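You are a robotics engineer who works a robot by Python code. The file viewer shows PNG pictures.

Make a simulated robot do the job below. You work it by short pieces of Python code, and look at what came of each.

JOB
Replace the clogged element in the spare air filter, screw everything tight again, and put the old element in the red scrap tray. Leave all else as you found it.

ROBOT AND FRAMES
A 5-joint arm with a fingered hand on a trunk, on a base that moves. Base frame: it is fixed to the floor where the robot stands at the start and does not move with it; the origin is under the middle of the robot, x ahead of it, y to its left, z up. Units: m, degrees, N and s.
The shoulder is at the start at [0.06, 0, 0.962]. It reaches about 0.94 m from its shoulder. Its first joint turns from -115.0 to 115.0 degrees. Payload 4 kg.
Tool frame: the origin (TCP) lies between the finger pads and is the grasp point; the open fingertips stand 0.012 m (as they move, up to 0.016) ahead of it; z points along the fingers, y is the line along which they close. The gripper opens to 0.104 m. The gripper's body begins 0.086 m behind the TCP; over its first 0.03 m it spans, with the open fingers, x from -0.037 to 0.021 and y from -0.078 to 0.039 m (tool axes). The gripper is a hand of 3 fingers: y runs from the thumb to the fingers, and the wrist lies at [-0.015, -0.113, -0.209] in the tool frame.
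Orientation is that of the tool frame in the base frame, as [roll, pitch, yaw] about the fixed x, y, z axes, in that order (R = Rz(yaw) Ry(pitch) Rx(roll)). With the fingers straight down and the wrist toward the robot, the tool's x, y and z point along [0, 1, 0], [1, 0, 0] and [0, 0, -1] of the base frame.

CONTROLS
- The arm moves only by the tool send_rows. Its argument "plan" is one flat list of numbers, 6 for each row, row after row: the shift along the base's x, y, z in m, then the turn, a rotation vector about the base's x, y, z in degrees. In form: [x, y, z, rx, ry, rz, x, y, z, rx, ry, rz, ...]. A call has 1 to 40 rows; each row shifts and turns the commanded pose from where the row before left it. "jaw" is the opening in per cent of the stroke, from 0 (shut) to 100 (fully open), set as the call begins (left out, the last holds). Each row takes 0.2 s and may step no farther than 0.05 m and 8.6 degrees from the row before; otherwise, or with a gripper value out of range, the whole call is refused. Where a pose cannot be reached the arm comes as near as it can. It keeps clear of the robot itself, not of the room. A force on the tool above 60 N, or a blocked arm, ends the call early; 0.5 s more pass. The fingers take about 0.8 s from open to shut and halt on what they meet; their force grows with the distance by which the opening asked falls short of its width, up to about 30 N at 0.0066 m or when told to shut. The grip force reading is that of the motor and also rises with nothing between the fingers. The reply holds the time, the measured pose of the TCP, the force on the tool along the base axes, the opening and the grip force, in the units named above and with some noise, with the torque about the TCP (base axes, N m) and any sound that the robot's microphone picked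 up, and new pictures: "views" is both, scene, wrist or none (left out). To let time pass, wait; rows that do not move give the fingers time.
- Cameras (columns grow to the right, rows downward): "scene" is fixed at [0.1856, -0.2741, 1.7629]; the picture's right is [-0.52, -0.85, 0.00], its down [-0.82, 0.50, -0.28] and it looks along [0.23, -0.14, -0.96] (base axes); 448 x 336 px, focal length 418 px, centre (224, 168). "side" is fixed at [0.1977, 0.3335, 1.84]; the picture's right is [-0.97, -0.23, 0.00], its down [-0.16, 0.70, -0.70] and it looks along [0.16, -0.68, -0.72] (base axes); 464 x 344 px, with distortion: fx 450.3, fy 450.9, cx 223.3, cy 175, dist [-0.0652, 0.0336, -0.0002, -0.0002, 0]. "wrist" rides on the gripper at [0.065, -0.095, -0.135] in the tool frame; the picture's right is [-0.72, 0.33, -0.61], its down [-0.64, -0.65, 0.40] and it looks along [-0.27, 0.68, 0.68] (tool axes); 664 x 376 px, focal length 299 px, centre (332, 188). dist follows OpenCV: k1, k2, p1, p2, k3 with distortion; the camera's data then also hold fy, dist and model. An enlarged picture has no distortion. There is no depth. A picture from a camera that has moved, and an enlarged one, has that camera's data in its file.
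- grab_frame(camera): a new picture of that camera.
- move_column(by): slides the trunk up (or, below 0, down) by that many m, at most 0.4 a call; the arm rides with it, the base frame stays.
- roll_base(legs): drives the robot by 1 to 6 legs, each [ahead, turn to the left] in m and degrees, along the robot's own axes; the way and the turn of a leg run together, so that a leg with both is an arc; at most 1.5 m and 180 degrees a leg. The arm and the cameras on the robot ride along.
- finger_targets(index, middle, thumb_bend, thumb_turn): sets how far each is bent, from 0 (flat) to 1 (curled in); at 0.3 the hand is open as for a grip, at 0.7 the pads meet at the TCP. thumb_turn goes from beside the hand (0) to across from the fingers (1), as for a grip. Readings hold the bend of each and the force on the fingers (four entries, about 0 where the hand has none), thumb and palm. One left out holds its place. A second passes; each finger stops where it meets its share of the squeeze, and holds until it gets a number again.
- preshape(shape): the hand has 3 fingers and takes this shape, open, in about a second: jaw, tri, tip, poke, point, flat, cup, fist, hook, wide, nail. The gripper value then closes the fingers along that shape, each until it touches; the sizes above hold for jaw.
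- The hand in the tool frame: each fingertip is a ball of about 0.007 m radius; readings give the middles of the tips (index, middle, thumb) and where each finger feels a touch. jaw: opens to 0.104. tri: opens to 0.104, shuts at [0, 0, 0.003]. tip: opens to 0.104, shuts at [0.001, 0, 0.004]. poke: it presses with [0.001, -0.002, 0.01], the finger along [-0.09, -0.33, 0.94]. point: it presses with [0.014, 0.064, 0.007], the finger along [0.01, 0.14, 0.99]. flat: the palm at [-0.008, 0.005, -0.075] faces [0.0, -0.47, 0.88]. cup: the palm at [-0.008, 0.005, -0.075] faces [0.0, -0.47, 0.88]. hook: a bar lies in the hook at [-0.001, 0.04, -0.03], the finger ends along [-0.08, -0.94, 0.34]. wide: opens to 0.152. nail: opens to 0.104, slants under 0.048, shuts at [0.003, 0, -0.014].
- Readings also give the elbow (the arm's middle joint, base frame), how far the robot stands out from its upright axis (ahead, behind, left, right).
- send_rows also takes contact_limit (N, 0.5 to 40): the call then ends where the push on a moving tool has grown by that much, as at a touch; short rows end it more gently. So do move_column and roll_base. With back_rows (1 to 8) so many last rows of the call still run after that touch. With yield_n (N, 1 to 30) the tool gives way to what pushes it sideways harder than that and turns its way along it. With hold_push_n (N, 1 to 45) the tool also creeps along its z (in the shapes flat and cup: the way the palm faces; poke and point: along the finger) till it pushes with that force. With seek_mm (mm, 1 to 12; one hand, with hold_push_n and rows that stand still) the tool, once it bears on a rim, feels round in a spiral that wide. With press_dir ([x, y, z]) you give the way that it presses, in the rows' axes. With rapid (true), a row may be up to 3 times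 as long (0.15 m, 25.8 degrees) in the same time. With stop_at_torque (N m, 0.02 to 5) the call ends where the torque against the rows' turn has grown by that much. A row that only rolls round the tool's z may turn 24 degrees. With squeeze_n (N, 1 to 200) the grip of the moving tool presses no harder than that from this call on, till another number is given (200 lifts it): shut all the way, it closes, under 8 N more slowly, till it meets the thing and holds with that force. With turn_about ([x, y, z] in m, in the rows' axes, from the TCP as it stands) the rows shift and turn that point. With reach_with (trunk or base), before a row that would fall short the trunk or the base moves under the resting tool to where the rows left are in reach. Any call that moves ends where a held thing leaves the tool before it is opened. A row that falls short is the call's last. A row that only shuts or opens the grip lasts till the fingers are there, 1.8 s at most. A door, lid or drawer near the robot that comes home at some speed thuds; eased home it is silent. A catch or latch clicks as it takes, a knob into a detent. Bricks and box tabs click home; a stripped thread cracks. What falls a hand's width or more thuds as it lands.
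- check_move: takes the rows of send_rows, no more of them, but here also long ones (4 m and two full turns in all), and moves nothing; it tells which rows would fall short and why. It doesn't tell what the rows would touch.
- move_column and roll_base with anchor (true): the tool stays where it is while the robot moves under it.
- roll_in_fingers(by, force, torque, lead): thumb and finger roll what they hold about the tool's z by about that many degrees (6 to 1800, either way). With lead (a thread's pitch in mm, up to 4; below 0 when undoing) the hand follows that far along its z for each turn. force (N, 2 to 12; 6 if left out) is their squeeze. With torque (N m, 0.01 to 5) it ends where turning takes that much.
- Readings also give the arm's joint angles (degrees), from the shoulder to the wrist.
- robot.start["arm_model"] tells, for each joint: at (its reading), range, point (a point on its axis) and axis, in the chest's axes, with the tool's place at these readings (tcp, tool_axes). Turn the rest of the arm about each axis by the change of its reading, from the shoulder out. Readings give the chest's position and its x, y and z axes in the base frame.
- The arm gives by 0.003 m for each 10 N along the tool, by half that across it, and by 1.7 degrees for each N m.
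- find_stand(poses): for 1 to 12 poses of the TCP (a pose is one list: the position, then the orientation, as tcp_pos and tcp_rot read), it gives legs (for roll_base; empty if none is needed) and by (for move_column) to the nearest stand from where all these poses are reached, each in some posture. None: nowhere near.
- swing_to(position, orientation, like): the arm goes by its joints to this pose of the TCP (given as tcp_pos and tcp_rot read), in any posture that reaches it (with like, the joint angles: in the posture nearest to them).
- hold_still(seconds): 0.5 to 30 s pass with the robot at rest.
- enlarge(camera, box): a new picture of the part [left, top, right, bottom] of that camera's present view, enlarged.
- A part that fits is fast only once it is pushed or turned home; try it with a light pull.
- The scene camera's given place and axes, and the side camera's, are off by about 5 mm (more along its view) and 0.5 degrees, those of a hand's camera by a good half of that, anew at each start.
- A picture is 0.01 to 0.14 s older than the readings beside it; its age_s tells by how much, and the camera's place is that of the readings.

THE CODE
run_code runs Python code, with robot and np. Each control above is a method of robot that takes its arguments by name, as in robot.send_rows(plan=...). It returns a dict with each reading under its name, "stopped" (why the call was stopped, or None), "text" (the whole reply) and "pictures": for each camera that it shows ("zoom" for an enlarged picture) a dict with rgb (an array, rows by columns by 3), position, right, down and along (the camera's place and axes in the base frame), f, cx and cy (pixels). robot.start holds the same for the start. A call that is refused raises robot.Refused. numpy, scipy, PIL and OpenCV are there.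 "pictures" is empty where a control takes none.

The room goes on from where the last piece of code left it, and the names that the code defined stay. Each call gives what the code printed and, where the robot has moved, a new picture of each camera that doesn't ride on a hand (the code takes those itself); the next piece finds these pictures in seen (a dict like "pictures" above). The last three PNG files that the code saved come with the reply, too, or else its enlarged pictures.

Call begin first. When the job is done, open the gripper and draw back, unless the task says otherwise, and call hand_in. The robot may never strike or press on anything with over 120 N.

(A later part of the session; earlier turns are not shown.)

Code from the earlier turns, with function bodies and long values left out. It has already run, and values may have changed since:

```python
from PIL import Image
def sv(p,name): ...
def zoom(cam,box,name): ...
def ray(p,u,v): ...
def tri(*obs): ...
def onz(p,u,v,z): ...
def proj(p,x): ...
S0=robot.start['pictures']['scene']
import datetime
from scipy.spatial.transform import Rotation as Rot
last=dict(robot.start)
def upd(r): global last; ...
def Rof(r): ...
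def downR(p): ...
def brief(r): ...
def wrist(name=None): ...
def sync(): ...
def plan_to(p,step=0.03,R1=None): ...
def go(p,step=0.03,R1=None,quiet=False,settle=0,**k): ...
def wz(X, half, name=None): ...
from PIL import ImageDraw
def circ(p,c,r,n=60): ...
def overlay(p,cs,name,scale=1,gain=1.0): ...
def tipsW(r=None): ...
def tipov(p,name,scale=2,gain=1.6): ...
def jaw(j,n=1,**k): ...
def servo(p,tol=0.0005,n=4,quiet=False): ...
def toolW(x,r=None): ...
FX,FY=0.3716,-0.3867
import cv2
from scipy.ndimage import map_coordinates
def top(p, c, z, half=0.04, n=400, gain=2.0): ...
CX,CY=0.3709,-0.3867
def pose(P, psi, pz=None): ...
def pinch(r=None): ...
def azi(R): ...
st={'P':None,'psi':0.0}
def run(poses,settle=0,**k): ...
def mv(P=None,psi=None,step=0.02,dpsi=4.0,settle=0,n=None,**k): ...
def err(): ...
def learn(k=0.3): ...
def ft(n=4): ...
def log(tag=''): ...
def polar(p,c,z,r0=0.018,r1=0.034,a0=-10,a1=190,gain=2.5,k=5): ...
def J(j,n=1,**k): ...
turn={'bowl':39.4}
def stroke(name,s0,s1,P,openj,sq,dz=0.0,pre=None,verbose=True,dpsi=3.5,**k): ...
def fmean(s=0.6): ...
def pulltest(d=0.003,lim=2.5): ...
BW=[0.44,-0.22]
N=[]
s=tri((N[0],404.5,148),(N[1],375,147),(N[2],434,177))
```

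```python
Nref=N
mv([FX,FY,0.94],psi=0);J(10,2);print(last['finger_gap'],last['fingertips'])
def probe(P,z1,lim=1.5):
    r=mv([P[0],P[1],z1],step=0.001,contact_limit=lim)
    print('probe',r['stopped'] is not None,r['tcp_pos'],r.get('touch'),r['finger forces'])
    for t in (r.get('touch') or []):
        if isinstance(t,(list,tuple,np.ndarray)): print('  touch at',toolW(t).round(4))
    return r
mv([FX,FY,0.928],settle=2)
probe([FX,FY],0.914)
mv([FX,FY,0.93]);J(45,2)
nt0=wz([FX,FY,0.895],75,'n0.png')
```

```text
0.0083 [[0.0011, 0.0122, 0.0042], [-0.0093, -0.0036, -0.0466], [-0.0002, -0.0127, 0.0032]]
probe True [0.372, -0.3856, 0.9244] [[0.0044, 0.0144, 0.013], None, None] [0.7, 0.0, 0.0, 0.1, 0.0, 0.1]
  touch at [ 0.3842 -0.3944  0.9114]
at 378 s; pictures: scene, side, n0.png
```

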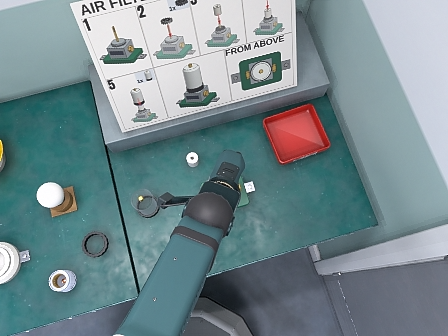

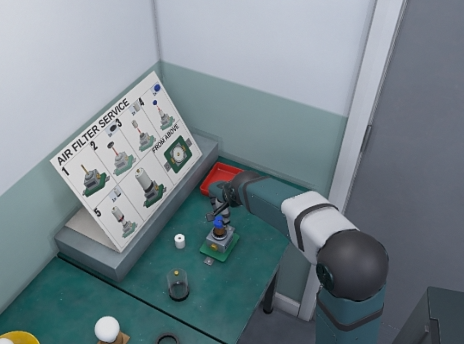

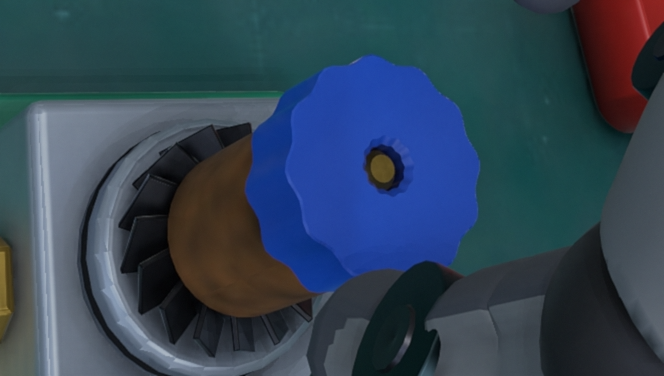

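```python
PN=[0.3718,-0.3868,0.9062]
mv([PN[0],PN[1],0.93],psi=-10,settle=1);learn()
mv(PN,step=0.004,contact_limit=3,settle=2);learn(0.5);mv(PN,settle=2);log('down')
print(ft(6))
J(0,3,squeeze_n=14);log('grip');print(last['touch'],ft(6))
for s in (-9,-8,-7,-6,-4,-2,0,3,6,10):
    r=mv(psi=s,settle=1);f,t=ft(5);print(s,round(azi(Rof(last)),1),f,t,last['fingertips'][0],last['fingertips'][2],last['finger_gap'])
    if abs(t[2])>0.5 or r['stopped']: break
nt1=wz([FX,FY,0.895],75,'n1.png')
```

```text
down psi -10 az -63.9 P [ 0.372  -0.3874  0.9054] F [0.1, 0.5, -0.2] T [0.02, 0.0, -0.01] gap 0.0447 ff [0.0, 0.0, 0.1] tips [0.0002, 0.0311, 0.0041] [0.0, -0.0306, 0.0032]  
(array([ 0.1,  0.1, -0.1]), array([ 0.002, -0.002,  0.005]))
grip psi -10 az -63.9 P [ 0.372  -0.3876  0.9049] F [0.3, -0.2, 0.7] T [0.0, -0.02, -0.01] gap 0.0283 ff [12.2, 0.0, 11.7] tips [0.0002, 0.0185, 0.0042] [-0.0004, -0.0224, 0.0035]  
[[-0.0002, 0.0147, 0.0036], None, [0.0004, -0.0162, 0.0027]] (array([-0.1, -0.2, -0. ]), array([ 0.007, -0.005, -0.008]))
-9 -63.1 [-0.3 -0.3 -0.5] [ 0.014 -0.006 -0.01 ] [0.0002, 0.0185, 0.0042] [0.0012, -0.0222, 0.0035] 0.0274
-8 -61.9 [ 0.3 -0.1  0.1] [-0.004  0.004 -0.012] [0.0002, 0.0189, 0.0037] [0.0012, -0.0222, 0.0035] 0.0273
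-7 -61.1 [0.6 0.9 0.2] [ 0.016  0.008 -0.038] [0.0002, 0.0189, 0.0037] [0.0007, -0.0225, 0.0039] 0.0273
-6 -59.5 [2.4 1.3 0.8] [ 0.006 -0.022 -0.074] [0.0002, 0.0189, 0.0037] [0.0022, -0.0222, 0.0036] 0.0273
-4 -57.7 [2.9 1.3 0.9] [-0.008 -0.014 -0.118] [-0.0007, 0.0196, 0.0035] [0.0019, -0.0205, 0.0025] 0.0272
-2 -55.4 [3.9 0.9 0.4] [ 0.012 -0.008 -0.194] [-0.0007, 0.0196, 0.0035] [0.0019, -0.0205, 0.0025] 0.0272
0 -53.3 [-0.8 -1.4  0.1] [-0.032 -0.024 -0.142] [0.0005, 0.0192, 0.004] [-0.0062, -0.0196, 0.0017] 0.0258
3 -50.0 [-6.3 -4.9  0.5] [-0.04  -0.012 -0.018] [0.0005, 0.0192, 0.004] [-0.0022, -0.0211, 0.0023] 0.0249
6 -46.6 [-8.5 -6.6  0.3] [-0.02  -0.002 -0.012] [0.0005, 0.0192, 0.004] [0.0002, -0.0208, 0.003] 0.0255
10 -42.2 [-9.5 -8.6  0.8] [-0.026 -0.006 -0.048] [0.0005, 0.0192, 0.004] [0.0016, -0.0214, 0.0037] 0.0253
at 409 s; pictures: scene, side, n1.png
```

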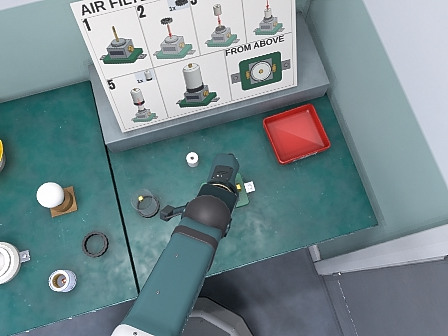

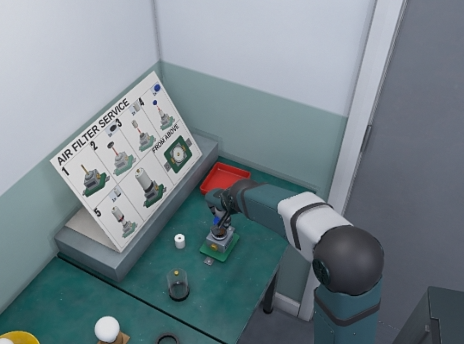

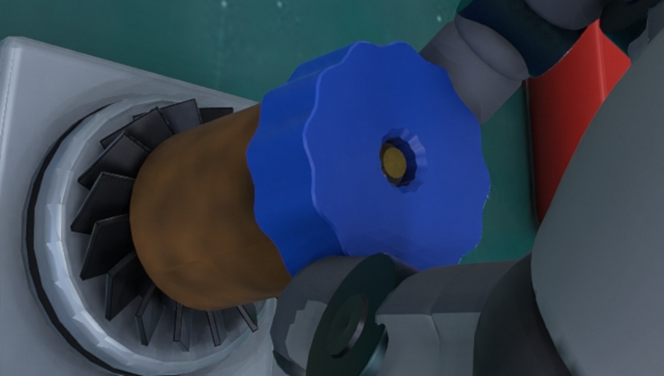

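```python
print(last['touch'])
J(45,2);log()
mv([FX,FY,0.93],psi=0,settle=2);learn()
nt2=wz([FX,FY,0.895],75,'n1.png')
def blue(p):
    a=np.asarray(p['rgb']).astype(float)
    return (a[...,2]>a[...,1]*1.5)&(a[...,2]>70)
def studpx(p,z=0.9085):
    a=np.asarray(p['rgb']).astype(float);u,v=proj(p,[CX,CY,z])
    m=((a[...,0]>a[...,2]*1.6)&(a[...,0]>80)&(a[...,1]>a[...,0]*0.68)).astype(np.uint8)
    n,lab,stt,cen=cv2.connectedComponentsWithStats(m)
    c=[(np.hypot(cen[i][0]-u,cen[i][1]-v),i) for i in range(1,n) if stt[i,4]>60]
    return cen[min(c)[1]]+0.5
def nutview(p,zt=0.910,zs=0.9085,half=0.025):
    c=onz(p,*studpx(p),zs)
    im=Image.fromarray(top(p,c,zt,half=half,n=440,gain=1.6));d=ImageDraw.Draw(im)
    for a in range(0,360,30):
        d.line([220+150*np.cos(np.radians(a)),220-150*np.sin(np.radians(a)),220+180*np.cos(np.radians(a)),220-180*np.sin(np.radians(a))],fill='red')
    return np.array(im)
Image.fromarray(np.hstack([nutview(p) for p in (nt0,nt1,nt2)])).save('c.png')
```

```text
[[0.0015, 0.0152, 0.0038], None, [0.0023, -0.0158, 0.0014]]
 psi 10 az -42.5 P [ 0.3673 -0.3914  0.9053] F [0.3, 0.0, 0.0] T [-0.02, -0.01, 0.01] gap 0.0465 ff [0.0, 0.0, 0.1] tips [-0.0005, 0.0317, 0.004] [0.0001, -0.0307, 0.0033]
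at 413 s; pictures: scene, side, n1.png, c.png
```

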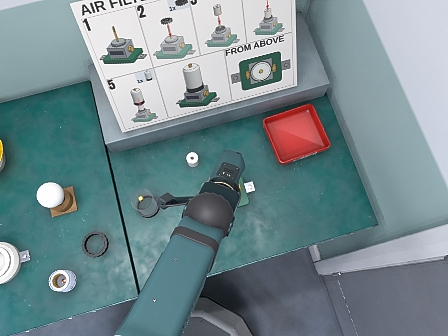

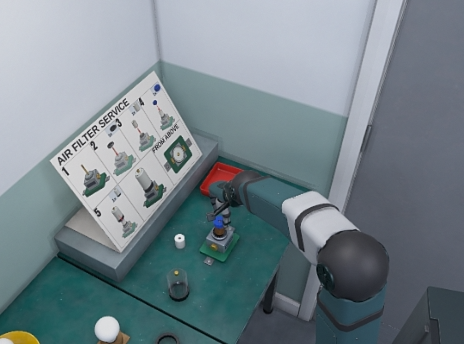

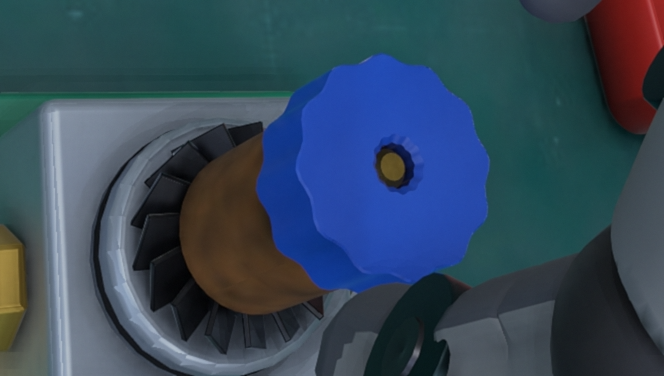

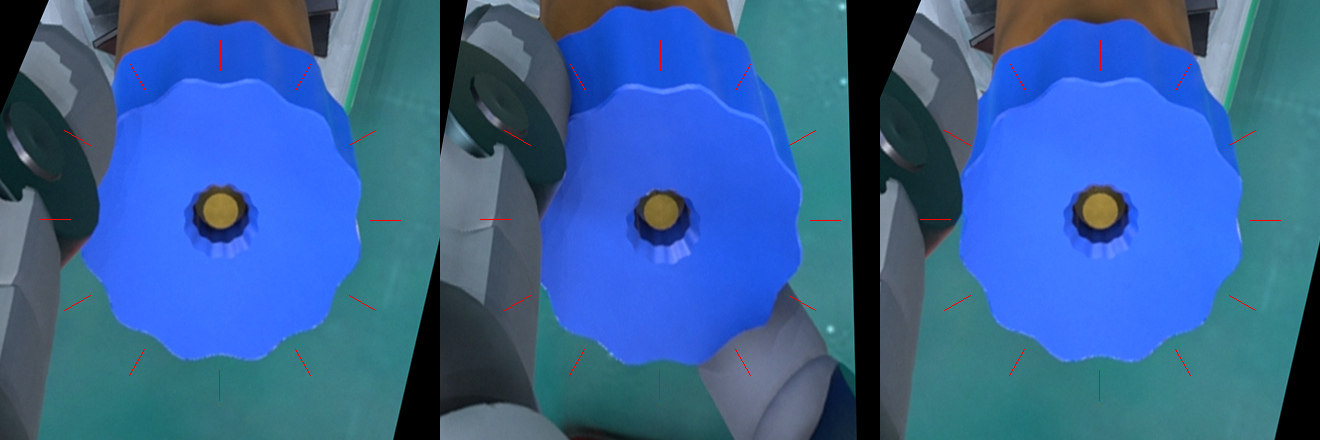

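```python
mv([FX,FY,0.96]);upd(robot.preshape(shape='jaw'));J(48,2)
PNJ=[0.3718+0.0012,-0.3868+0.0009,0.9062]
mv([PNJ[0],PNJ[1],0.93],psi=-8,settle=1);learn()
mv(PNJ,step=0.004,contact_limit=3,settle=2);learn(0.5);mv(PNJ,settle=2);log('down')
J(0,3,squeeze_n=25);log('grip');print(last['touch'],ft(4))
for s in (-7,-6,-5,-4,-3,-2,-1,0,1,2,4,6,8):
    r=mv(psi=s,settle=1);f,t=ft(4);print(s,round(azi(Rof(last)),1),f,t,[x[:2] for x in last['fingertips']],last['finger_gap'],pinch().round(4))
    if abs(t[2])>0.7 or r['stopped'] or np.linalg.norm(f)>12: break
nt1=wz([FX,FY,0.895],75,'n1.png')
Image.fromarray(np.hstack([nutview(p) for p in (nt0,nt1)])).save('c.png')
```

```text
down psi -8 az -61.6 P [ 0.3728 -0.3862  0.9057] F [-0.2, 0.0, 0.5] T [0.01, 0.02, -0.03] gap 0.0491 ff [0.1, 0.0, 0.0] tips [0.006, 0.0319, 0.0033] [0.0007, -0.0331, 0.0026]  
grip psi -8 az -61.6 P [ 0.3733 -0.3858  0.9051] F [0.7, 0.4, 0.3] T [-0.01, -0.02, 0.04] gap 0.0245 ff [11.8, 5.8, 17.0] tips [0.0062, 0.0188, 0.004] [-0.0001, -0.0212, 0.0028]  
[[0.0037, 0.0145, 0.0032], [-0.01, 0.013, 0.0038], [-0.0002, -0.0162, 0.0032]] (array([ 0.8,  0.4, -0.6]), array([-0.01,  0.  , -0.02]))
-7 -60.4 [ 1.   2.2 -0.1] [0.032 0.01  0.008] [[0.0073, 0.0193], [-0.0107, 0.0171], [0.0006, -0.0205]] 0.0214 [ 0.3717 -0.3857  0.9054]
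-6 -59.5 [0.8 0.9 0.4] [-0.005 -0.023 -0.005] [[0.0073, 0.0193], [-0.0107, 0.0171], [0.0006, -0.0205]] 0.0214 [ 0.3716 -0.3856  0.9054]
-5 -58.4 [-1.8  2.  -0.1] [ 0.02  -0.015 -0.028] [[0.0073, 0.0193], [-0.0107, 0.0171], [0.0006, -0.0205]] 0.0207 [ 0.3718 -0.3859  0.9054]
-4 -57.6 [1.1 2.1 0.2] [ 0.012  0.005 -0.06 ] [[0.0073, 0.0193], [-0.0107, 0.0171], [0.0006, -0.0205]] 0.0207 [ 0.3716 -0.3859  0.9054]
-3 -56.2 [2.6 2.  0. ] [ 0.02  -0.028 -0.103] [[0.0073, 0.0193], [-0.0108, 0.0161], [0.0021, -0.0213]] 0.0207 [ 0.3713 -0.386   0.9054]
-2 -55.5 [0.6 3.4 0.4] [ 0.08   0.007 -0.16 ] [[0.0073, 0.0193], [-0.0102, 0.0164], [0.0021, -0.0213]] 0.0215 [ 0.3713 -0.3863  0.9053]
-1 -54.2 [ 3.8  2.2 -0.3] [ 0.035 -0.01  -0.215] [[0.0073, 0.0193], [-0.0112, 0.0167], [0.0021, -0.0213]] 0.0215 [ 0.3712 -0.3862  0.9054]
0 -53.1 [ 4.1  2.3 -0.1] [ 0.01  -0.042 -0.283] [[0.0073, 0.0193], [-0.0112, 0.0167], [0.0021, -0.0213]] 0.0215 [ 0.371  -0.3861  0.9054]
1 -52.2 [5.4 3.6 1.3] [ 0.05  -0.048 -0.285] [[0.0073, 0.0193], [-0.0108, 0.0164], [0.0011, -0.0213]] 0.0215 [ 0.371  -0.3862  0.9052]
2 -51.2 [ 4.2  2.1 -0.3] [ 0.008 -0.053 -0.282] [[0.0073, 0.0193], [-0.011, 0.017], [0.0001, -0.0199]] 0.0214 [ 0.3711 -0.3858  0.9054]
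4 -49.2 [3.7 1.5 1.4] [ 0.005 -0.068 -0.28 ] [[0.0073, 0.0193], [-0.0102, 0.0165], [-0.0004, -0.0205]] 0.0211 [ 0.3711 -0.3858  0.9052]
6 -46.6 [ 3.4  1.  -0.2] [ 0.002 -0.085 -0.2  ] [[0.0066, 0.0183], [-0.0102, 0.0165], [-0.0004, -0.0205]] 0.0215 [ 0.3713 -0.3858  0.9053]
8 -44.5 [ 2.4  1.3 -0. ] [ 0.048 -0.088 -0.227] [[0.0066, 0.0183], [-0.0102, 0.0165], [0.0012, -0.0212]] 0.0215 [ 0.3711 -0.3861  0.9053]
at 447 s; pictures: scene, side, n1.png, c.png
```

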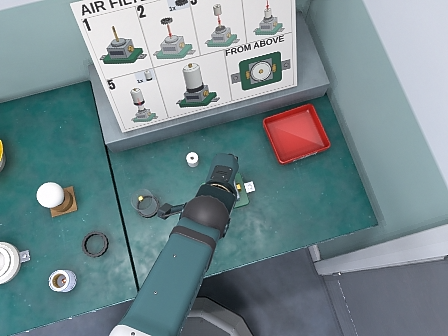

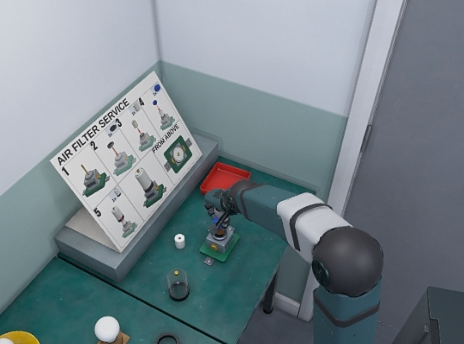

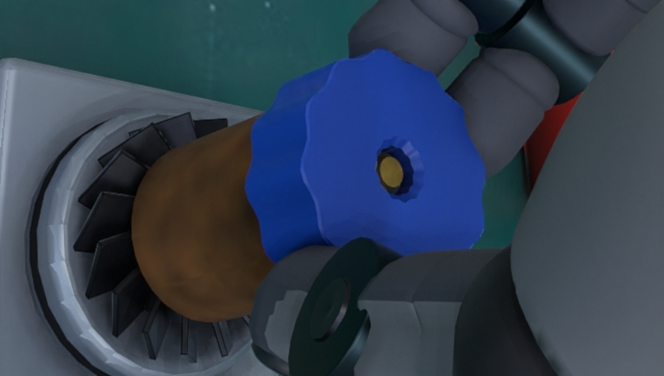

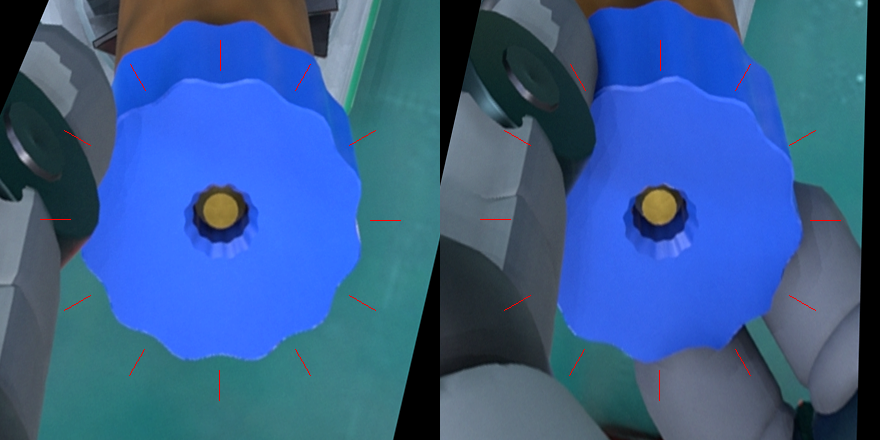

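```python
def lobephase(p,zt=0.910,zs=0.9085):
    # phase (deg, mod 30) of the flutes from the far silhouette of the top face
    c=onz(p,*studpx(p),zs);m=blue(p).astype(np.float32)
    A=np.radians(np.arange(-150,30,1.0));rr=np.linspace(0.011,0.020,181)
    AA,RR=np.meshgrid(A,rr)
    P=np.stack([c[0]+RR*np.cos(AA),c[1]+RR*np.sin(AA),np.full_like(AA,zt)],-1)-p['position']
    zz=P@p['along'];u=p['cx']+p['f']*(P@p['right'])/zz;v=p['cy']+p['f']*(P@p['down'])/zz
    rad=map_coordinates(m,[v-0.5,u-0.5],order=1).sum(0)*0.00005+0.011
    ok=(A>np.radians(-120))&(A<np.radians(10))
    M=np.stack([np.ones_like(A),np.cos(A),np.sin(A),np.cos(12*A),np.sin(12*A)],1)
    k=np.linalg.lstsq(M[ok],rad[ok],rcond=None)[0]
    return round(np.degrees(np.arctan2(k[4],k[3]))/12%30,1),round(np.hypot(k[3],k[4])*1000,2)
print([lobephase(p) for p in (nt0,nt2,nt1)])
for s in (10,12,15,18):
    r=mv(psi=s,settle=1);f,t=ft(4);print(s,round(azi(Rof(last)),1),f,t)
p=wz([FX,FY,0.895],75);print(lobephase(p))
J(48,2);mv(PNJ,psi=-15,settle=1);learn();J(0,3,squeeze_n=20)
for s in range(-12,16,3):
    r=mv(psi=s,settle=1);f,t=ft(3);print(s,round(azi(Rof(last)),1),f,t)
    if np.linalg.norm(f)>12: break
nt1=wz([FX,FY,0.895],75,'n1.png');print(lobephase(nt1))
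```

```text
[(np.float64(14.7), np.float64(0.52)), (np.float64(14.7), np.float64(0.52)), (np.float64(23.8), np.float64(0.48))]
10 -42.3 [ 1.3 -1.  -0.1] [ 0.025 -0.085 -0.275]
12 -39.9 [ 1.5 -0.9  0.2] [ 0.038 -0.09  -0.235]
15 -36.8 [ 0.9 -0.9  0.3] [ 0.038 -0.15  -0.228]
18 -33.2 [-1.8 -2.2 -0.2] [ 0.04  -0.125 -0.238]
(np.float64(6.2), np.float64(0.5))
-12 -65.8 [0.6 1.3 0.8] [ 0.01  -0.017 -0.093]
-9 -62.9 [-0.7  0.7  0.3] [ 0.03  -0.007 -0.15 ]
-6 -59.8 [-0.8  2.8  0.4] [ 0.017 -0.007 -0.227]
-3 -56.2 [0.6 2.6 0.3] [ 0.03  -0.04  -0.187]
0 -53.2 [ 0.3  2.7 -0.3] [ 0.033 -0.05  -0.177]
3 -49.8 [1.1 3.7 0.4] [ 0.047 -0.07  -0.17 ]
6 -46.5 [-0.1  3.   0.2] [ 0.03 -0.07 -0.17]
9 -43.2 [0.1 4.  0.4] [ 0.067 -0.07  -0.117]
12 -39.8 [1.3 2.6 0. ] [ 0.06 -0.09 -0.15]
15 -36.4 [-0.6  3.9  0.3] [ 0.08  -0.06  -0.163]
(np.float64(3.7), np.float64(0.35))
at 476 s; pictures: scene, side, n1.png
```

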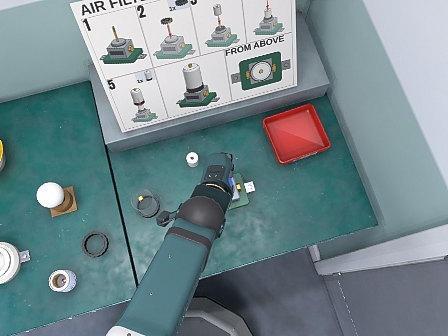

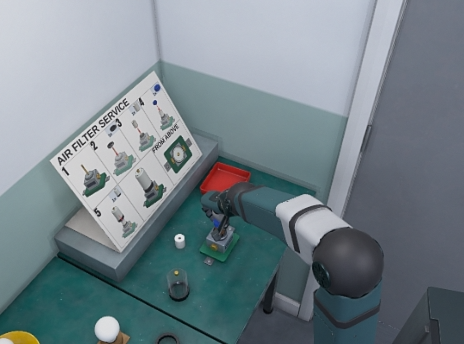

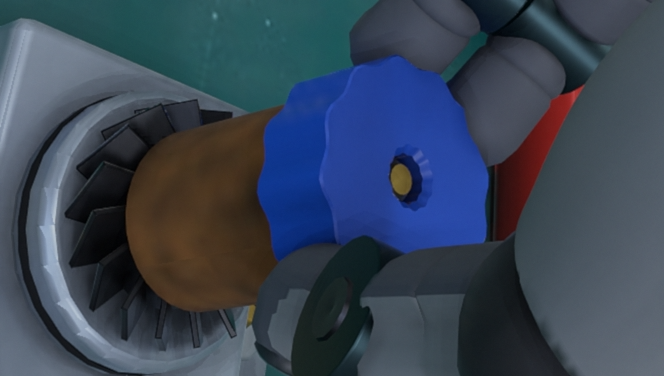

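```python
turn['nut']=49
for k in range(2):
    J(48,2);mv(PNJ,psi=-15,settle=1);learn();J(0,3,squeeze_n=15)
    for s in range(-10,16,5):
        r=mv(psi=s,settle=1);f,t=ft(4);print(s,round(azi(Rof(last)),1),f,t)
        if np.linalg.norm(f)>12: break
    J(48,2);mv(psi=5,settle=2)
    nt1=wz([FX,FY,0.895],75,'n1.png');print(lobephase(nt1))
```

```text
-10 -63.8 [2.3 0.4 0.4] [-0.015 -0.02  -0.105]
-5 -58.4 [3.7 2.5 0.9] [ 0.023 -0.055 -0.112]
0 -53.1 [2.9 2.6 1. ] [ 0.02  -0.065 -0.105]
5 -47.5 [2.4 3.8 0.1] [ 0.02  -0.085 -0.105]
10 -41.9 [-0.6  2.4  0.5] [ 0.055 -0.065 -0.085]
15 -36.4 [-1.3 -0.6 -0.1] [ 0.028 -0.068 -0.085]
(np.float64(0.0), np.float64(0.5))
-10 -63.6 [ 1.8 -1.5  0. ] [-0.028 -0.02  -0.068]
-5 -58.2 [ 1.5 -2.1  0.4] [-0.032 -0.057 -0.057]
0 -53.1 [-2.2 -0.5 -0.1] [ 0.008 -0.055 -0.055]
5 -47.3 [-0.8 -0.1 -0.1] [ 0.022 -0.053 -0.005]
10 -41.6 [-2.  -2.2 -0. ] [ 0.03  -0.082 -0.055]
15 -36.3 [-2.2 -2.   0.1] [ 0.028 -0.078 -0.032]
(np.float64(0.7), np.float64(0.51))
at 516 s; pictures: scene, side, n1.png
```

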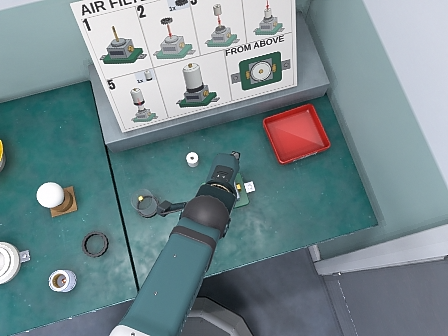

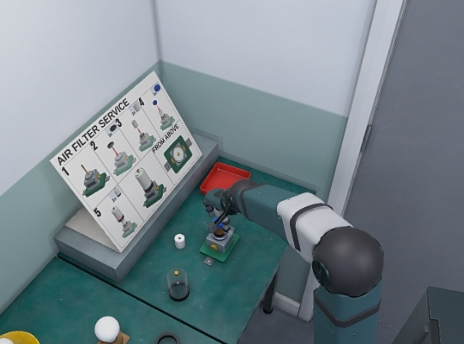

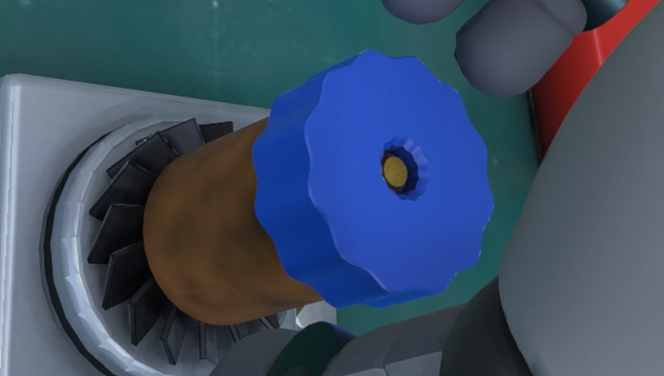

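```python
turn['nut']=106
mv([FX,FY,0.96],psi=0);upd(robot.preshape(shape='tip'));J(45,2)
PN=[0.3717,-0.3866,0.9066]
mv([PN[0],PN[1],0.93],psi=0,settle=1);learn()
mv(PN,step=0.004,contact_limit=3,settle=2);learn(0.5);mv(PN,settle=2);log('down')
HN=[(turn['nut'],wz([FX,FY,0.895],75,'n0.png'))]
for i in range(7):
    r=stroke('nut',-24,24,PN,45,7,dz=0.0003)
    if r['stopped']: break
    if pulltest(0.003,1.5): break
else:
    J(45,1);mv(PN,psi=0,settle=2);learn()
HN.append((turn['nut'],wz([FX,FY,0.895],75,'n1.png')))
```

```text
down psi 0 az -52.9 P [ 0.3702 -0.3868  0.9071] F [-0.6, 0.6, -1.6] T [-0.02, 0.01, -0.01] gap 0.0466 ff [0.1, 0.1, 0.1] tips [-0.0003, 0.0296, 0.004] [-0.0001, -0.0313, 0.0034]  
nut tot 158 d 52.3 P [ 0.3719 -0.3885  0.9062] F0 [-0.3, 0.3, -0.1] F [-0.41, 1.09, -0.43] T [0.06, -0.08, -0.03] gap 0.0293 0.0301 tips [0.002, 0.0194] [0.0005, -0.0227]  []
   pull: f0 [-0.88  0.66 -0.23] f [ 0.05 -0.06  0.04] dz 0.3 stopped 
nut tot 211 d 52.7 P [ 0.3706 -0.3872  0.9091] F0 [-0.1, 0.3, 0.1] F [0.74, -2.7, 0.76] T [-0.03, -0.02, -0.02] gap 0.0282 0.0268 tips [0.0, 0.0213] [-0.0007, -0.0217]  []
   pull: f0 [-0.38 -3.5   1.07] f [ 0.61 -3.78 -0.69] dz 0.3 stopped 
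nut tot 263 d 52.4 P [ 0.3717 -0.3863  0.9064] F0 [-0.3, -0.3, 0.0] F [1.65, -0.45, -0.08] T [0.0, -0.07, -0.04] gap 0.0297 0.0304 tips [-0.0002, 0.0217] [-0.0001, -0.0213]  []
   pull: f0 [ 2.17 -0.7  -0.27] f [ 1.35 -0.22 -0.41] dz 0.4 stopped 
nut tot 316 d 52.4 P [ 0.373  -0.3872  0.9073] F0 [-0.1, 0.1, 1.0] F [0.18, -0.95, 0.24] T [0.04, -0.05, -0.03] gap 0.0268 0.0261 tips [0.0002, 0.0204] [-0.0006, -0.0217]  []
   pull: f0 [-0.52 -0.98  0.11] f [ 1.24 -1.78 -0.11] dz 0.2 stopped 
nut tot 368 d 52.4 P [ 0.37   -0.3865  0.9085] F0 [-1.2, -1.7, 0.2] F [3.35, -3.08, 1.71] T [-0.03, -0.01, -0.06] gap 0.0254 0.0254 tips [-0.0009, 0.0218] [-0.0005, -0.0214]  []
   pull: f0 [ 2.9  -3.09  2.08] f [ 1.4  -3.88  0.27] dz -0.0  FREE
at 579 s; pictures: scene, side, n0.png, n1.png
```

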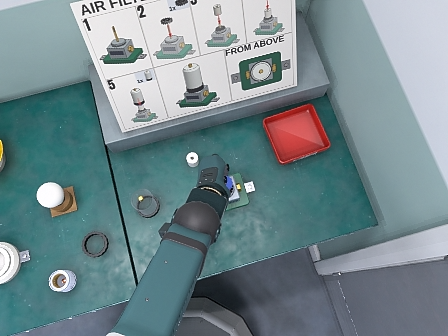

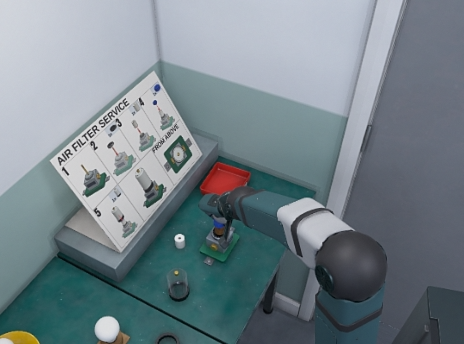

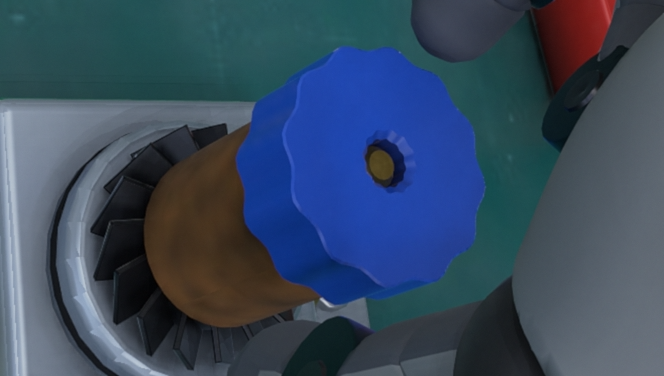

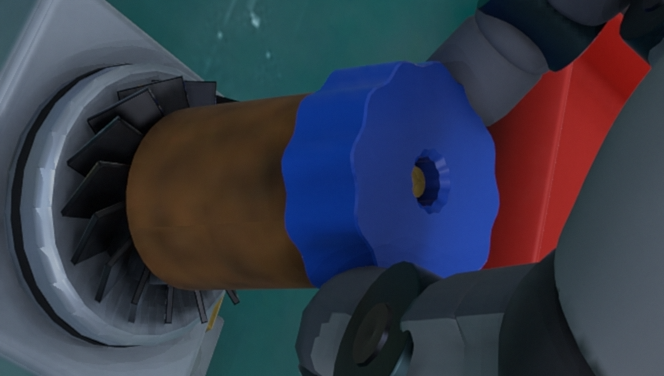

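```python
def pulltest(d=0.006,lim=3.0):
    P0=st['P'].copy();z0=pinch()[2];t0=last.get('touch')
    r=mv(P0+[0,0,d],step=0.001,contact_limit=lim);f=fmean(0.5);dz=pinch()[2]-z0
    free=(dz>0.002)
    print('   pull: f',f,'dz',round(dz*1000,1),'gap',last['finger_gap'],'stopped' if r['stopped'] else '', 'FREE' if free else '')
    return free
def nutrise(p):
    # height of the nut's top from its blue silhouette is rough; show the picture instead
    return None
J(45,1);mv(PN,psi=0,settle=2);learn()
HN.append((turn['nut'],wz([FX,FY,0.895],75,'n0.png')))
PN=[0.3717,-0.3866,0.9075]
for i in range(7):
    r=stroke('nut',-24,24,PN,45,7,dz=0.0003)
    if r['stopped']: break
    if pulltest(): break
else:
    J(45,1);mv(PN,psi=0,settle=2);learn()
HN.append((turn['nut'],wz([FX,FY,0.895],75,'n1.png')))
```

```text
nut tot 421 d 52.5 P [ 0.3735 -0.387   0.9087] F0 [0.1, -2.4, -0.2] F [2.24, -4.78, 0.11] T [0.02, -0.05, -0.05] gap 0.0225 0.0228 tips [-0.0009, 0.0204] [0.0007, -0.0222]  []
   pull: f [ 1.38 -3.95 -0.69] dz 0.4 gap 0.0228 stopped 
nut tot 473 d 52.4 P [ 0.3703 -0.3878  0.9082] F0 [0.0, -1.4, 1.2] F [1.49, -5.58, -0.54] T [-0.03, -0.04, -0.03] gap 0.0268 0.0265 tips [-0.0006, 0.0216] [-0.001, -0.0204]  []
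   pull: f [ 0.89 -4.66 -1.09] dz -0.1 gap 0.0259 stopped 
nut tot 526 d 52.6 P [ 0.3716 -0.3866  0.9076] F0 [1.1, -1.4, -0.1] F [2.59, -1.04, -0.11] T [-0.01, -0.01, 0.02] gap 0.0284 0.0266 tips [0.0009, 0.0215] [0.0006, -0.0202]  []
   pull: f [ 2.53 -0.79  0.54] dz 0.2 gap 0.0264 stopped 
nut tot 578 d 52.6 P [ 0.372  -0.3861  0.907 ] F0 [2.1, -1.7, 0.3] F [2.97, -2.56, -0.32] T [-0.03, -0.02, -0.02] gap 0.0269 0.029 tips [0.0004, 0.0205] [-0.0004, -0.0208]  []
   pull: f [ 2.78 -1.54  0.06] dz 0.5 gap 0.0292 stopped 
nut tot 630 d 52.3 P [ 0.3722 -0.3889  0.9107] F0 [-0.2, -1.7, 0.0] F [-1.11, -4.27, 1.46] T [-0.01, -0.04, -0.01] gap 0.0255 0.025 tips [-0.0011, 0.0208] [0.0002, -0.022]  []
   pull: f [-1.91 -3.91  0.11] dz 0.4 gap 0.0247 stopped 
nut tot 683 d 52.5 P [ 0.3693 -0.3855  0.9082] F0 [0.7, -0.8, -0.1] F [-0.29, -3.21, -0.28] T [0.0, -0.05, -0.08] gap 0.0297 0.029 tips [-0.0002, 0.0233] [0.0007, -0.0183]  []
   pull: f [-1.96 -2.97 -0.11] dz 0.2 gap 0.0288 stopped 
nut tot 736 d 52.9 P [ 0.3731 -0.386   0.9068] F0 [1.1, -2.9, 0.1] F [3.45, -0.1, -0.05] T [-0.01, -0.06, -0.02] gap 0.0276 0.0261 tips [-0.0001, 0.0206] [0.0004, -0.0217]  []
   pull: f [ 0.47 -0.4   0.35] dz 2.5 gap 0.0261 stopped FREE
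at 660 s; pictures: scene, side, n0.png, n1.png
```

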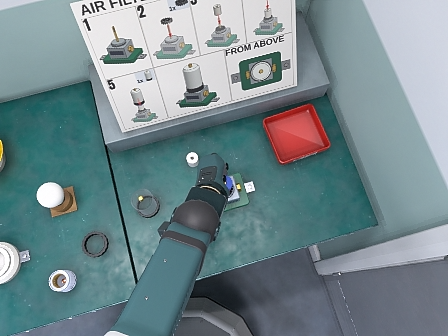

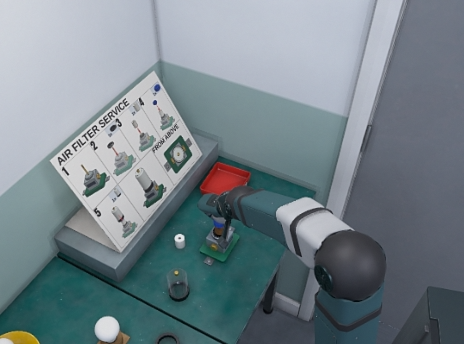

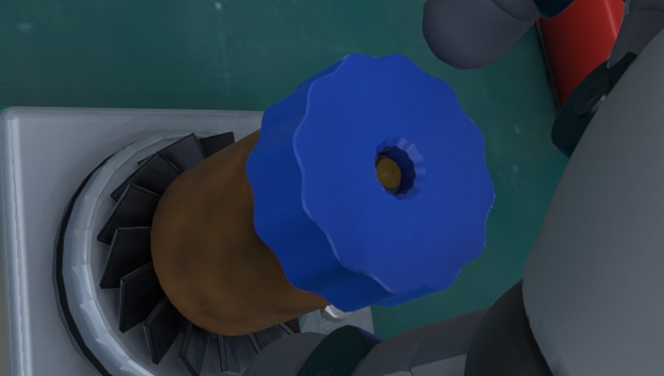

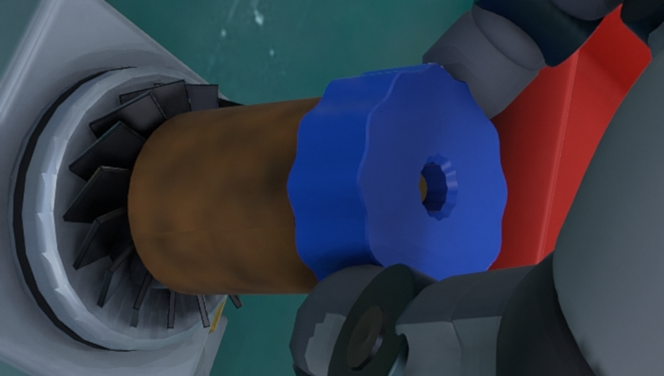

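```python
log();print(last['touch'])
pulltest(0.004,3);log();print(last['touch'])
p=wz([FX,FY,0.895],75,'n1.png')
s1=zoom('side',[195,200,245,238],'z1.png')
```

```text
psi 24.0 az -26.3 P [ 0.3741 -0.3862  0.9093] F [-0.3, 0.0, 0.0] T [-0.01, -0.01, -0.04] gap 0.0261 ff [6.7, 0.0, 6.1] tips [-0.0001, 0.0206, 0.004] [-0.0001, -0.0226, 0.0041]  
[[0.0002, 0.0149, 0.0046], None, [-0.0013, -0.0167, 0.0028]]
   pull: f [ 0.86 -0.56 -0.17] dz 0.2 gap 0.0266 stopped 
 psi 24.0 az -26.3 P [ 0.3741 -0.3864  0.9095] F [1.7, -1.7, 0.2] T [-0.02, -0.05, -0.01] gap 0.0266 ff [7.5, 0.0, 5.4] tips [0.0, 0.0198, 0.0042] [-0.0001, -0.0226, 0.0041]  
[[0.0005, 0.0154, 0.0042], None, [-0.001, -0.017, 0.0027]]
z1.png (348, 464, 3) {'position': array([0.1977, 0.3335, 1.84  ]), 'right': array([-0.9741, -0.226 ,  0.    ]), 'down': array([-0.1623,  0.6998, -0.6957]), 'along': array([ 0.1572, -0.6777, -0.7183]), 'f': 4117.3, 'cx': 262.4, 'cy': -228.6, 'age_s': 0.11}
at 662 s; pictures: scene, side, n1.png, z1.png
```

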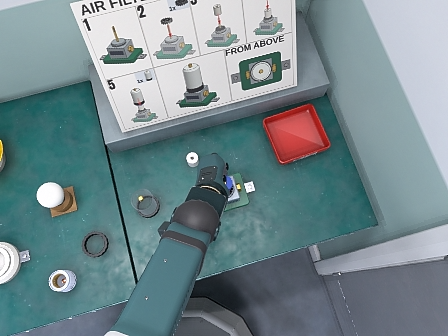

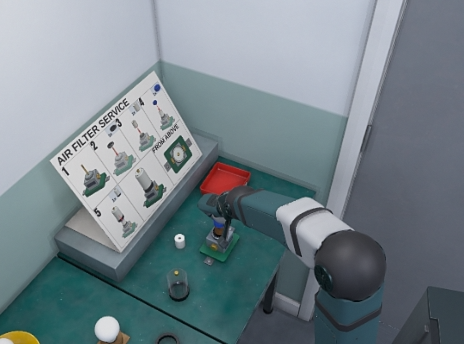

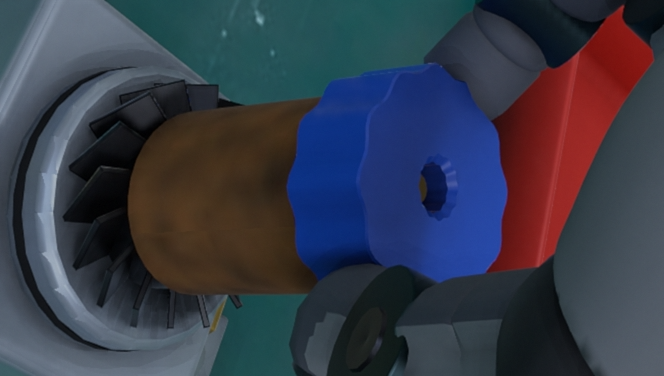

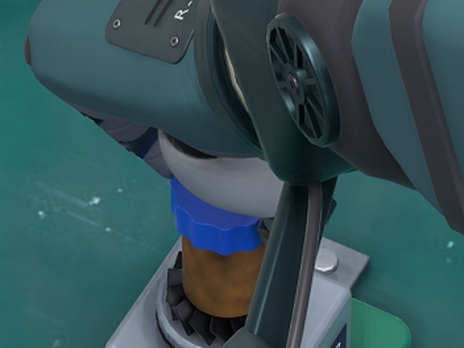

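```python
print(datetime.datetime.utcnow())
def pulltest(d=0.008,lim=3.0,v=False):
    P0=st['P'].copy();z0=pinch()[2]
    r=mv(P0+[0,0,d],step=0.001,contact_limit=lim);dz=pinch()[2]-z0
    free=(dz>0.004) or not r['stopped']
    if v or free: print('   pull: dz',round(dz*1000,1),'gap',last['finger_gap'],'stopped' if r['stopped'] else '', 'FREE' if free else '')
    return free
def undo(n,pitch=0.001):
    for i in range(n):
        PN=[0.3718,-0.3868,0.9062+pitch*turn['nut']/360]
        r=stroke('nut',-25,25,PN,45,7,dz=0.0003,verbose=False)
        print(round(turn['nut']),pinch().round(4),r.get('mean force'),r['finger_gap'],r['stopped'] or '')
        if r['stopped']: break
        if pulltest(): return True
    return False
fr=undo(13)
HN.append((turn['nut'],wz([FX,FY,0.895],75,'n1.png')))
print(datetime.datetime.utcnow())
```

```text
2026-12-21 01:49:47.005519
790 [ 0.3713 -0.3879  0.9093] [1.93, -4.51, 1.64] 0.026 
845 [ 0.3714 -0.3873  0.9095] [2.12, -1.11, 0.35] 0.0256 
900 [ 0.3715 -0.3882  0.9094] [0.26, -2.9, 0.02] 0.0245 
955 [ 0.3698 -0.3861  0.9083] [0.38, -3.76, 1.82] 0.029 
1009 [ 0.3723 -0.3872  0.909 ] [-0.86, 0.84, 0.55] 0.029 
1064 [ 0.3728 -0.3873  0.91  ] [-0.1, -0.13, 0.28] 0.0292 
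1119 [ 0.373  -0.3867  0.9086] [2.33, -3.2, 0.49] 0.0266 
1173 [ 0.3697 -0.3878  0.911 ] [0.55, -3.37, 2.16] 0.0292 
1228 [ 0.3717 -0.386   0.9098] [2.66, 0.24, -0.07] 0.0285 
   pull: dz 6.6 gap 0.027  FREE
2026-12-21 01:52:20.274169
at 758 s; pictures: scene, side, n1.png
```

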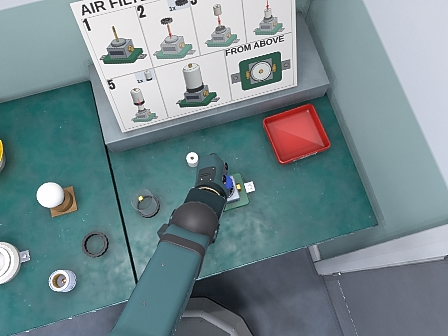

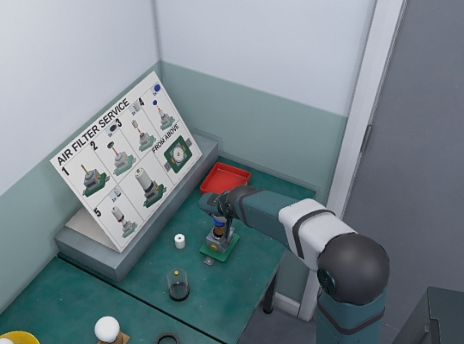

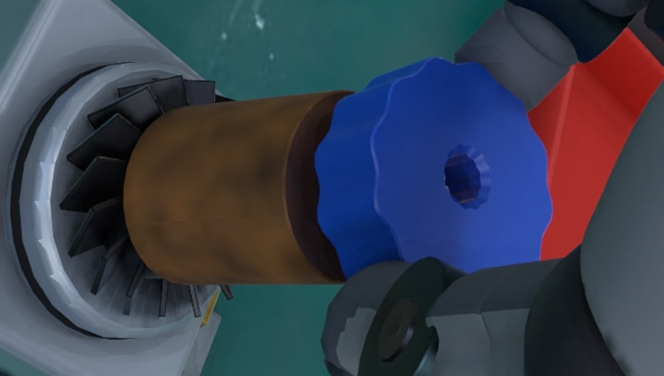

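```python
r=mv(st['P']+[0,0,0.02],step=0.002,contact_limit=3,settle=2);log()
pn=wz(pinch(),60,'n1.png')
c=pinch()
overlay(pn,[(c+[0,0,0.005],0.016,'red'),(c+[0,0,-0.007],0.016,'yellow')],'o1.png',2,1.4)
pn2=wz([FX,FY,0.90],90,'n2.png')
```

```text
psi 25 az -25.3 P [ 0.3721 -0.3849  0.9383] F [-0.9, 1.2, 0.0] T [0.02, 0.0, 0.0] gap 0.0265 ff [5.9, 0.0, 6.1] tips [-0.0001, 0.0206, 0.0039] [0.0002, -0.0211, 0.0032]
at 760 s; pictures: scene, side, n1.png, o1.png, n2.png
```

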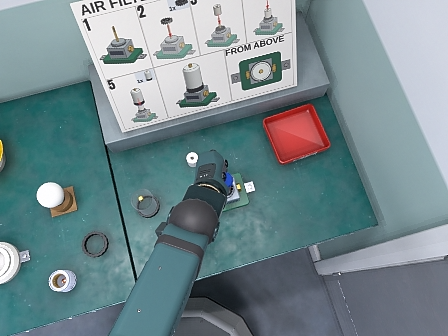

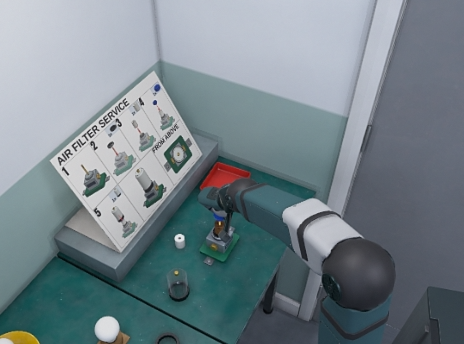

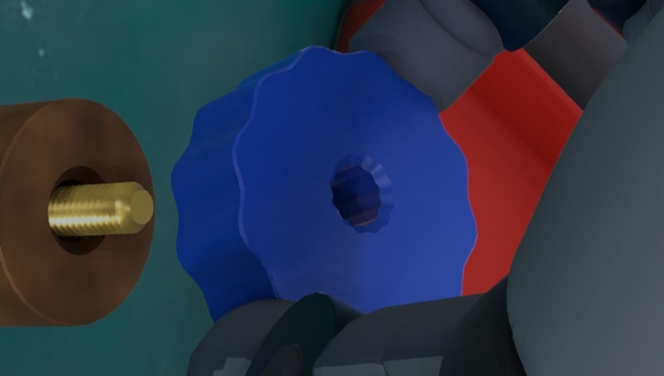

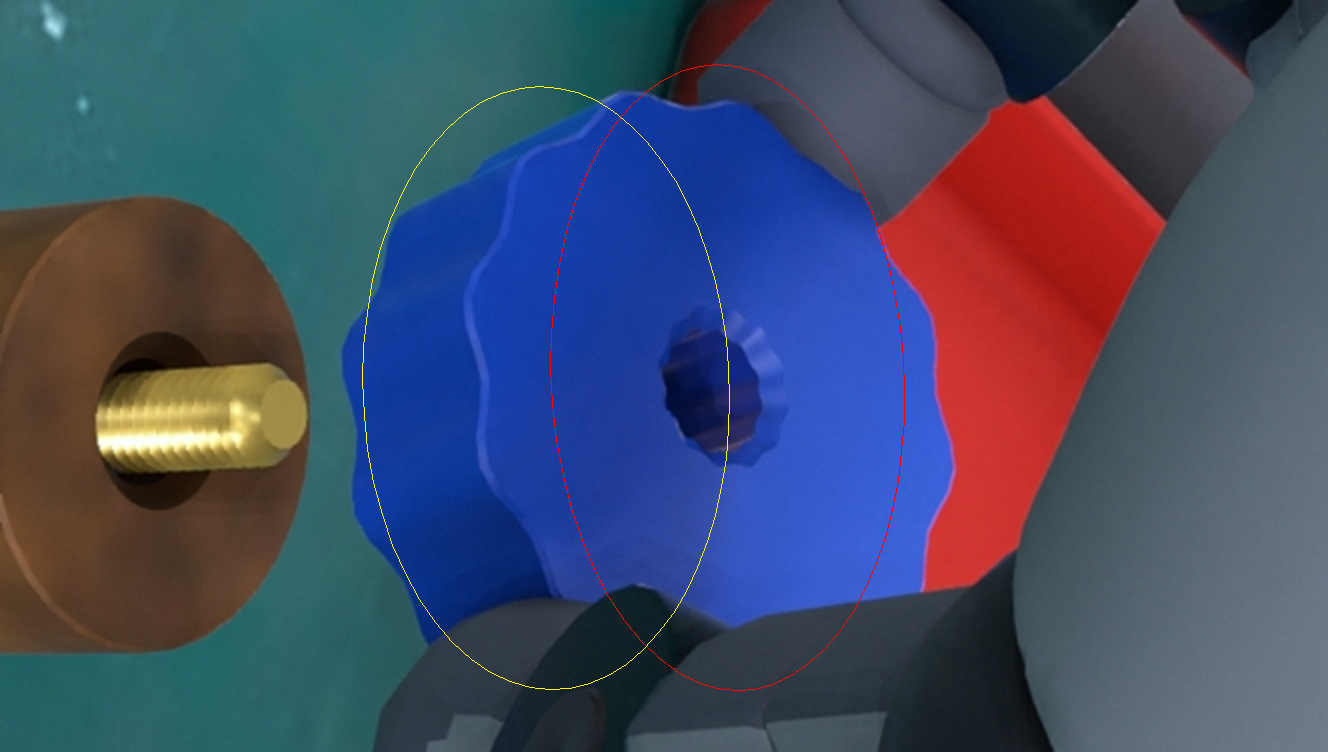

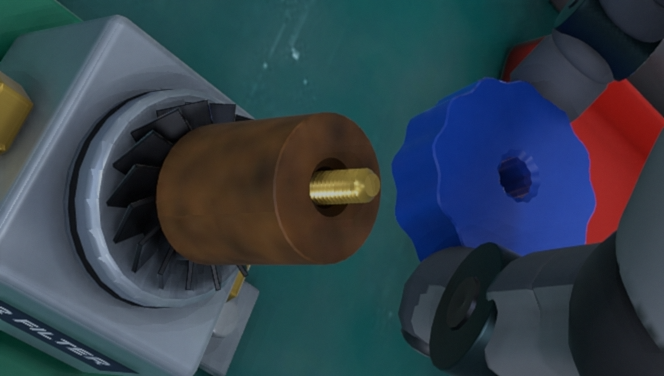

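```python
from scipy.optimize import least_squares
def fitnut(p,uv,R=0.016,c0=None):
    uv=np.array(uv,float);c0=pinch() if c0 is None else c0;best=None
    for ph in range(0,360,30):
        def res(x):
            a=np.radians(x[5]+30*np.arange(len(uv)))
            pts=x[:3]+Rot.from_rotvec([x[3],x[4],0]).apply(np.stack([R*np.cos(a),R*np.sin(a),0*a],1))
            return (np.array([proj(p,q) for q in pts])-uv).ravel()
        s=least_squares(res,np.r_[c0,0,0,ph],x_scale=[.001,.001,.001,.01,.01,1])
        if best is None or s.cost<best.cost: best=s
    x=best.x;n=Rot.from_rotvec([x[3],x[4],0]).apply([0,0,1])
    return x[:3],n,np.sqrt(2*best.cost/len(uv))
c,n,e=fitnut(pn,np.array([(955,468),(934,320),(860,192),(738,102),(632,92),(520,152),(465,295),(480,465)])/2)
Ri=Rof(last).inv();nT=Ri.apply(n);cT=Ri.apply(c-np.array(last['tcp_pos']))
print(c,n,e,'tool',cT,nT)
for s in (0,3,6,9,12): print(s,pose(st['P'],s)[1].apply(nT).round(3))
```

```text
[ 0.37047859 -0.38177528  0.94443107] [0.12212087 0.29380461 0.94803235] 2.6164737775540625 tool [-0.00020432 -0.00278055 -0.00253005] [-0.03609065 -0.01221899 -0.99927382]
0 [-0.036 -0.012  0.999]
3 [-0.005  0.012  1.   ]
6 [0.023 0.039 0.999]
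9 [0.048 0.069 0.996]
12 [0.07  0.104 0.992]
at 760 s; pictures: none, as the robot has not moved
```

```python
NW=[0.355,-0.265]
mv([FX,FY,0.95],psi=2);mv(NW+[0.95],step=0.02);mv(NW+[0.82],step=0.02,settle=2);learn();log()
r=mv(NW+[0.802],step=0.001,contact_limit=1.5);log();print(last['touch'])
p=wz(pinch(),75,'n1.png')
J(45,3);log()
mv(st['P']+[0,0,0.04],step=0.01,settle=2)
pnut=wz(NW+[0.81],75,'n2.png')
```

```text
psi 2 az -41.7 P [ 0.3556 -0.2629  0.8187] F [-0.5, -1.2, 0.4] T [-0.02, -0.03, 0.01] gap 0.0267 ff [6.5, 0.1, 6.5] tips [-0.0001, 0.0206, 0.0039] [0.0004, -0.0204, 0.0034]  
 psi 2.0 az -41.9 P [ 0.3537 -0.265   0.8087] F [0.1, -0.9, 0.8] T [-0.01, -0.02, -0.01] gap 0.0269 ff [7.1, 0.0, 6.6] tips [-0.0001, 0.0206, 0.0039] [0.0004, -0.0204, 0.0034] STOP stopped in row 15: the force on the tool changed by as much as was asked; the commanded pose now lies on the row's line, as far along as the tool got 
[[0.0004, 0.0167, 0.0053], None, [-0.0002, -0.0159, 0.0039]]
 psi 2.0 az -41.9 P [ 0.3537 -0.265   0.8086] F [-0.2, -0.1, 0.1] T [-0.02, 0.0, -0.04] gap 0.0473 ff [0.1, 0.1, 0.0] tips [-0.0001, 0.0311, 0.0038] [-0.0004, -0.0317, 0.0026]
at 772 s; pictures: scene, side, n1.png, n2.png
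```

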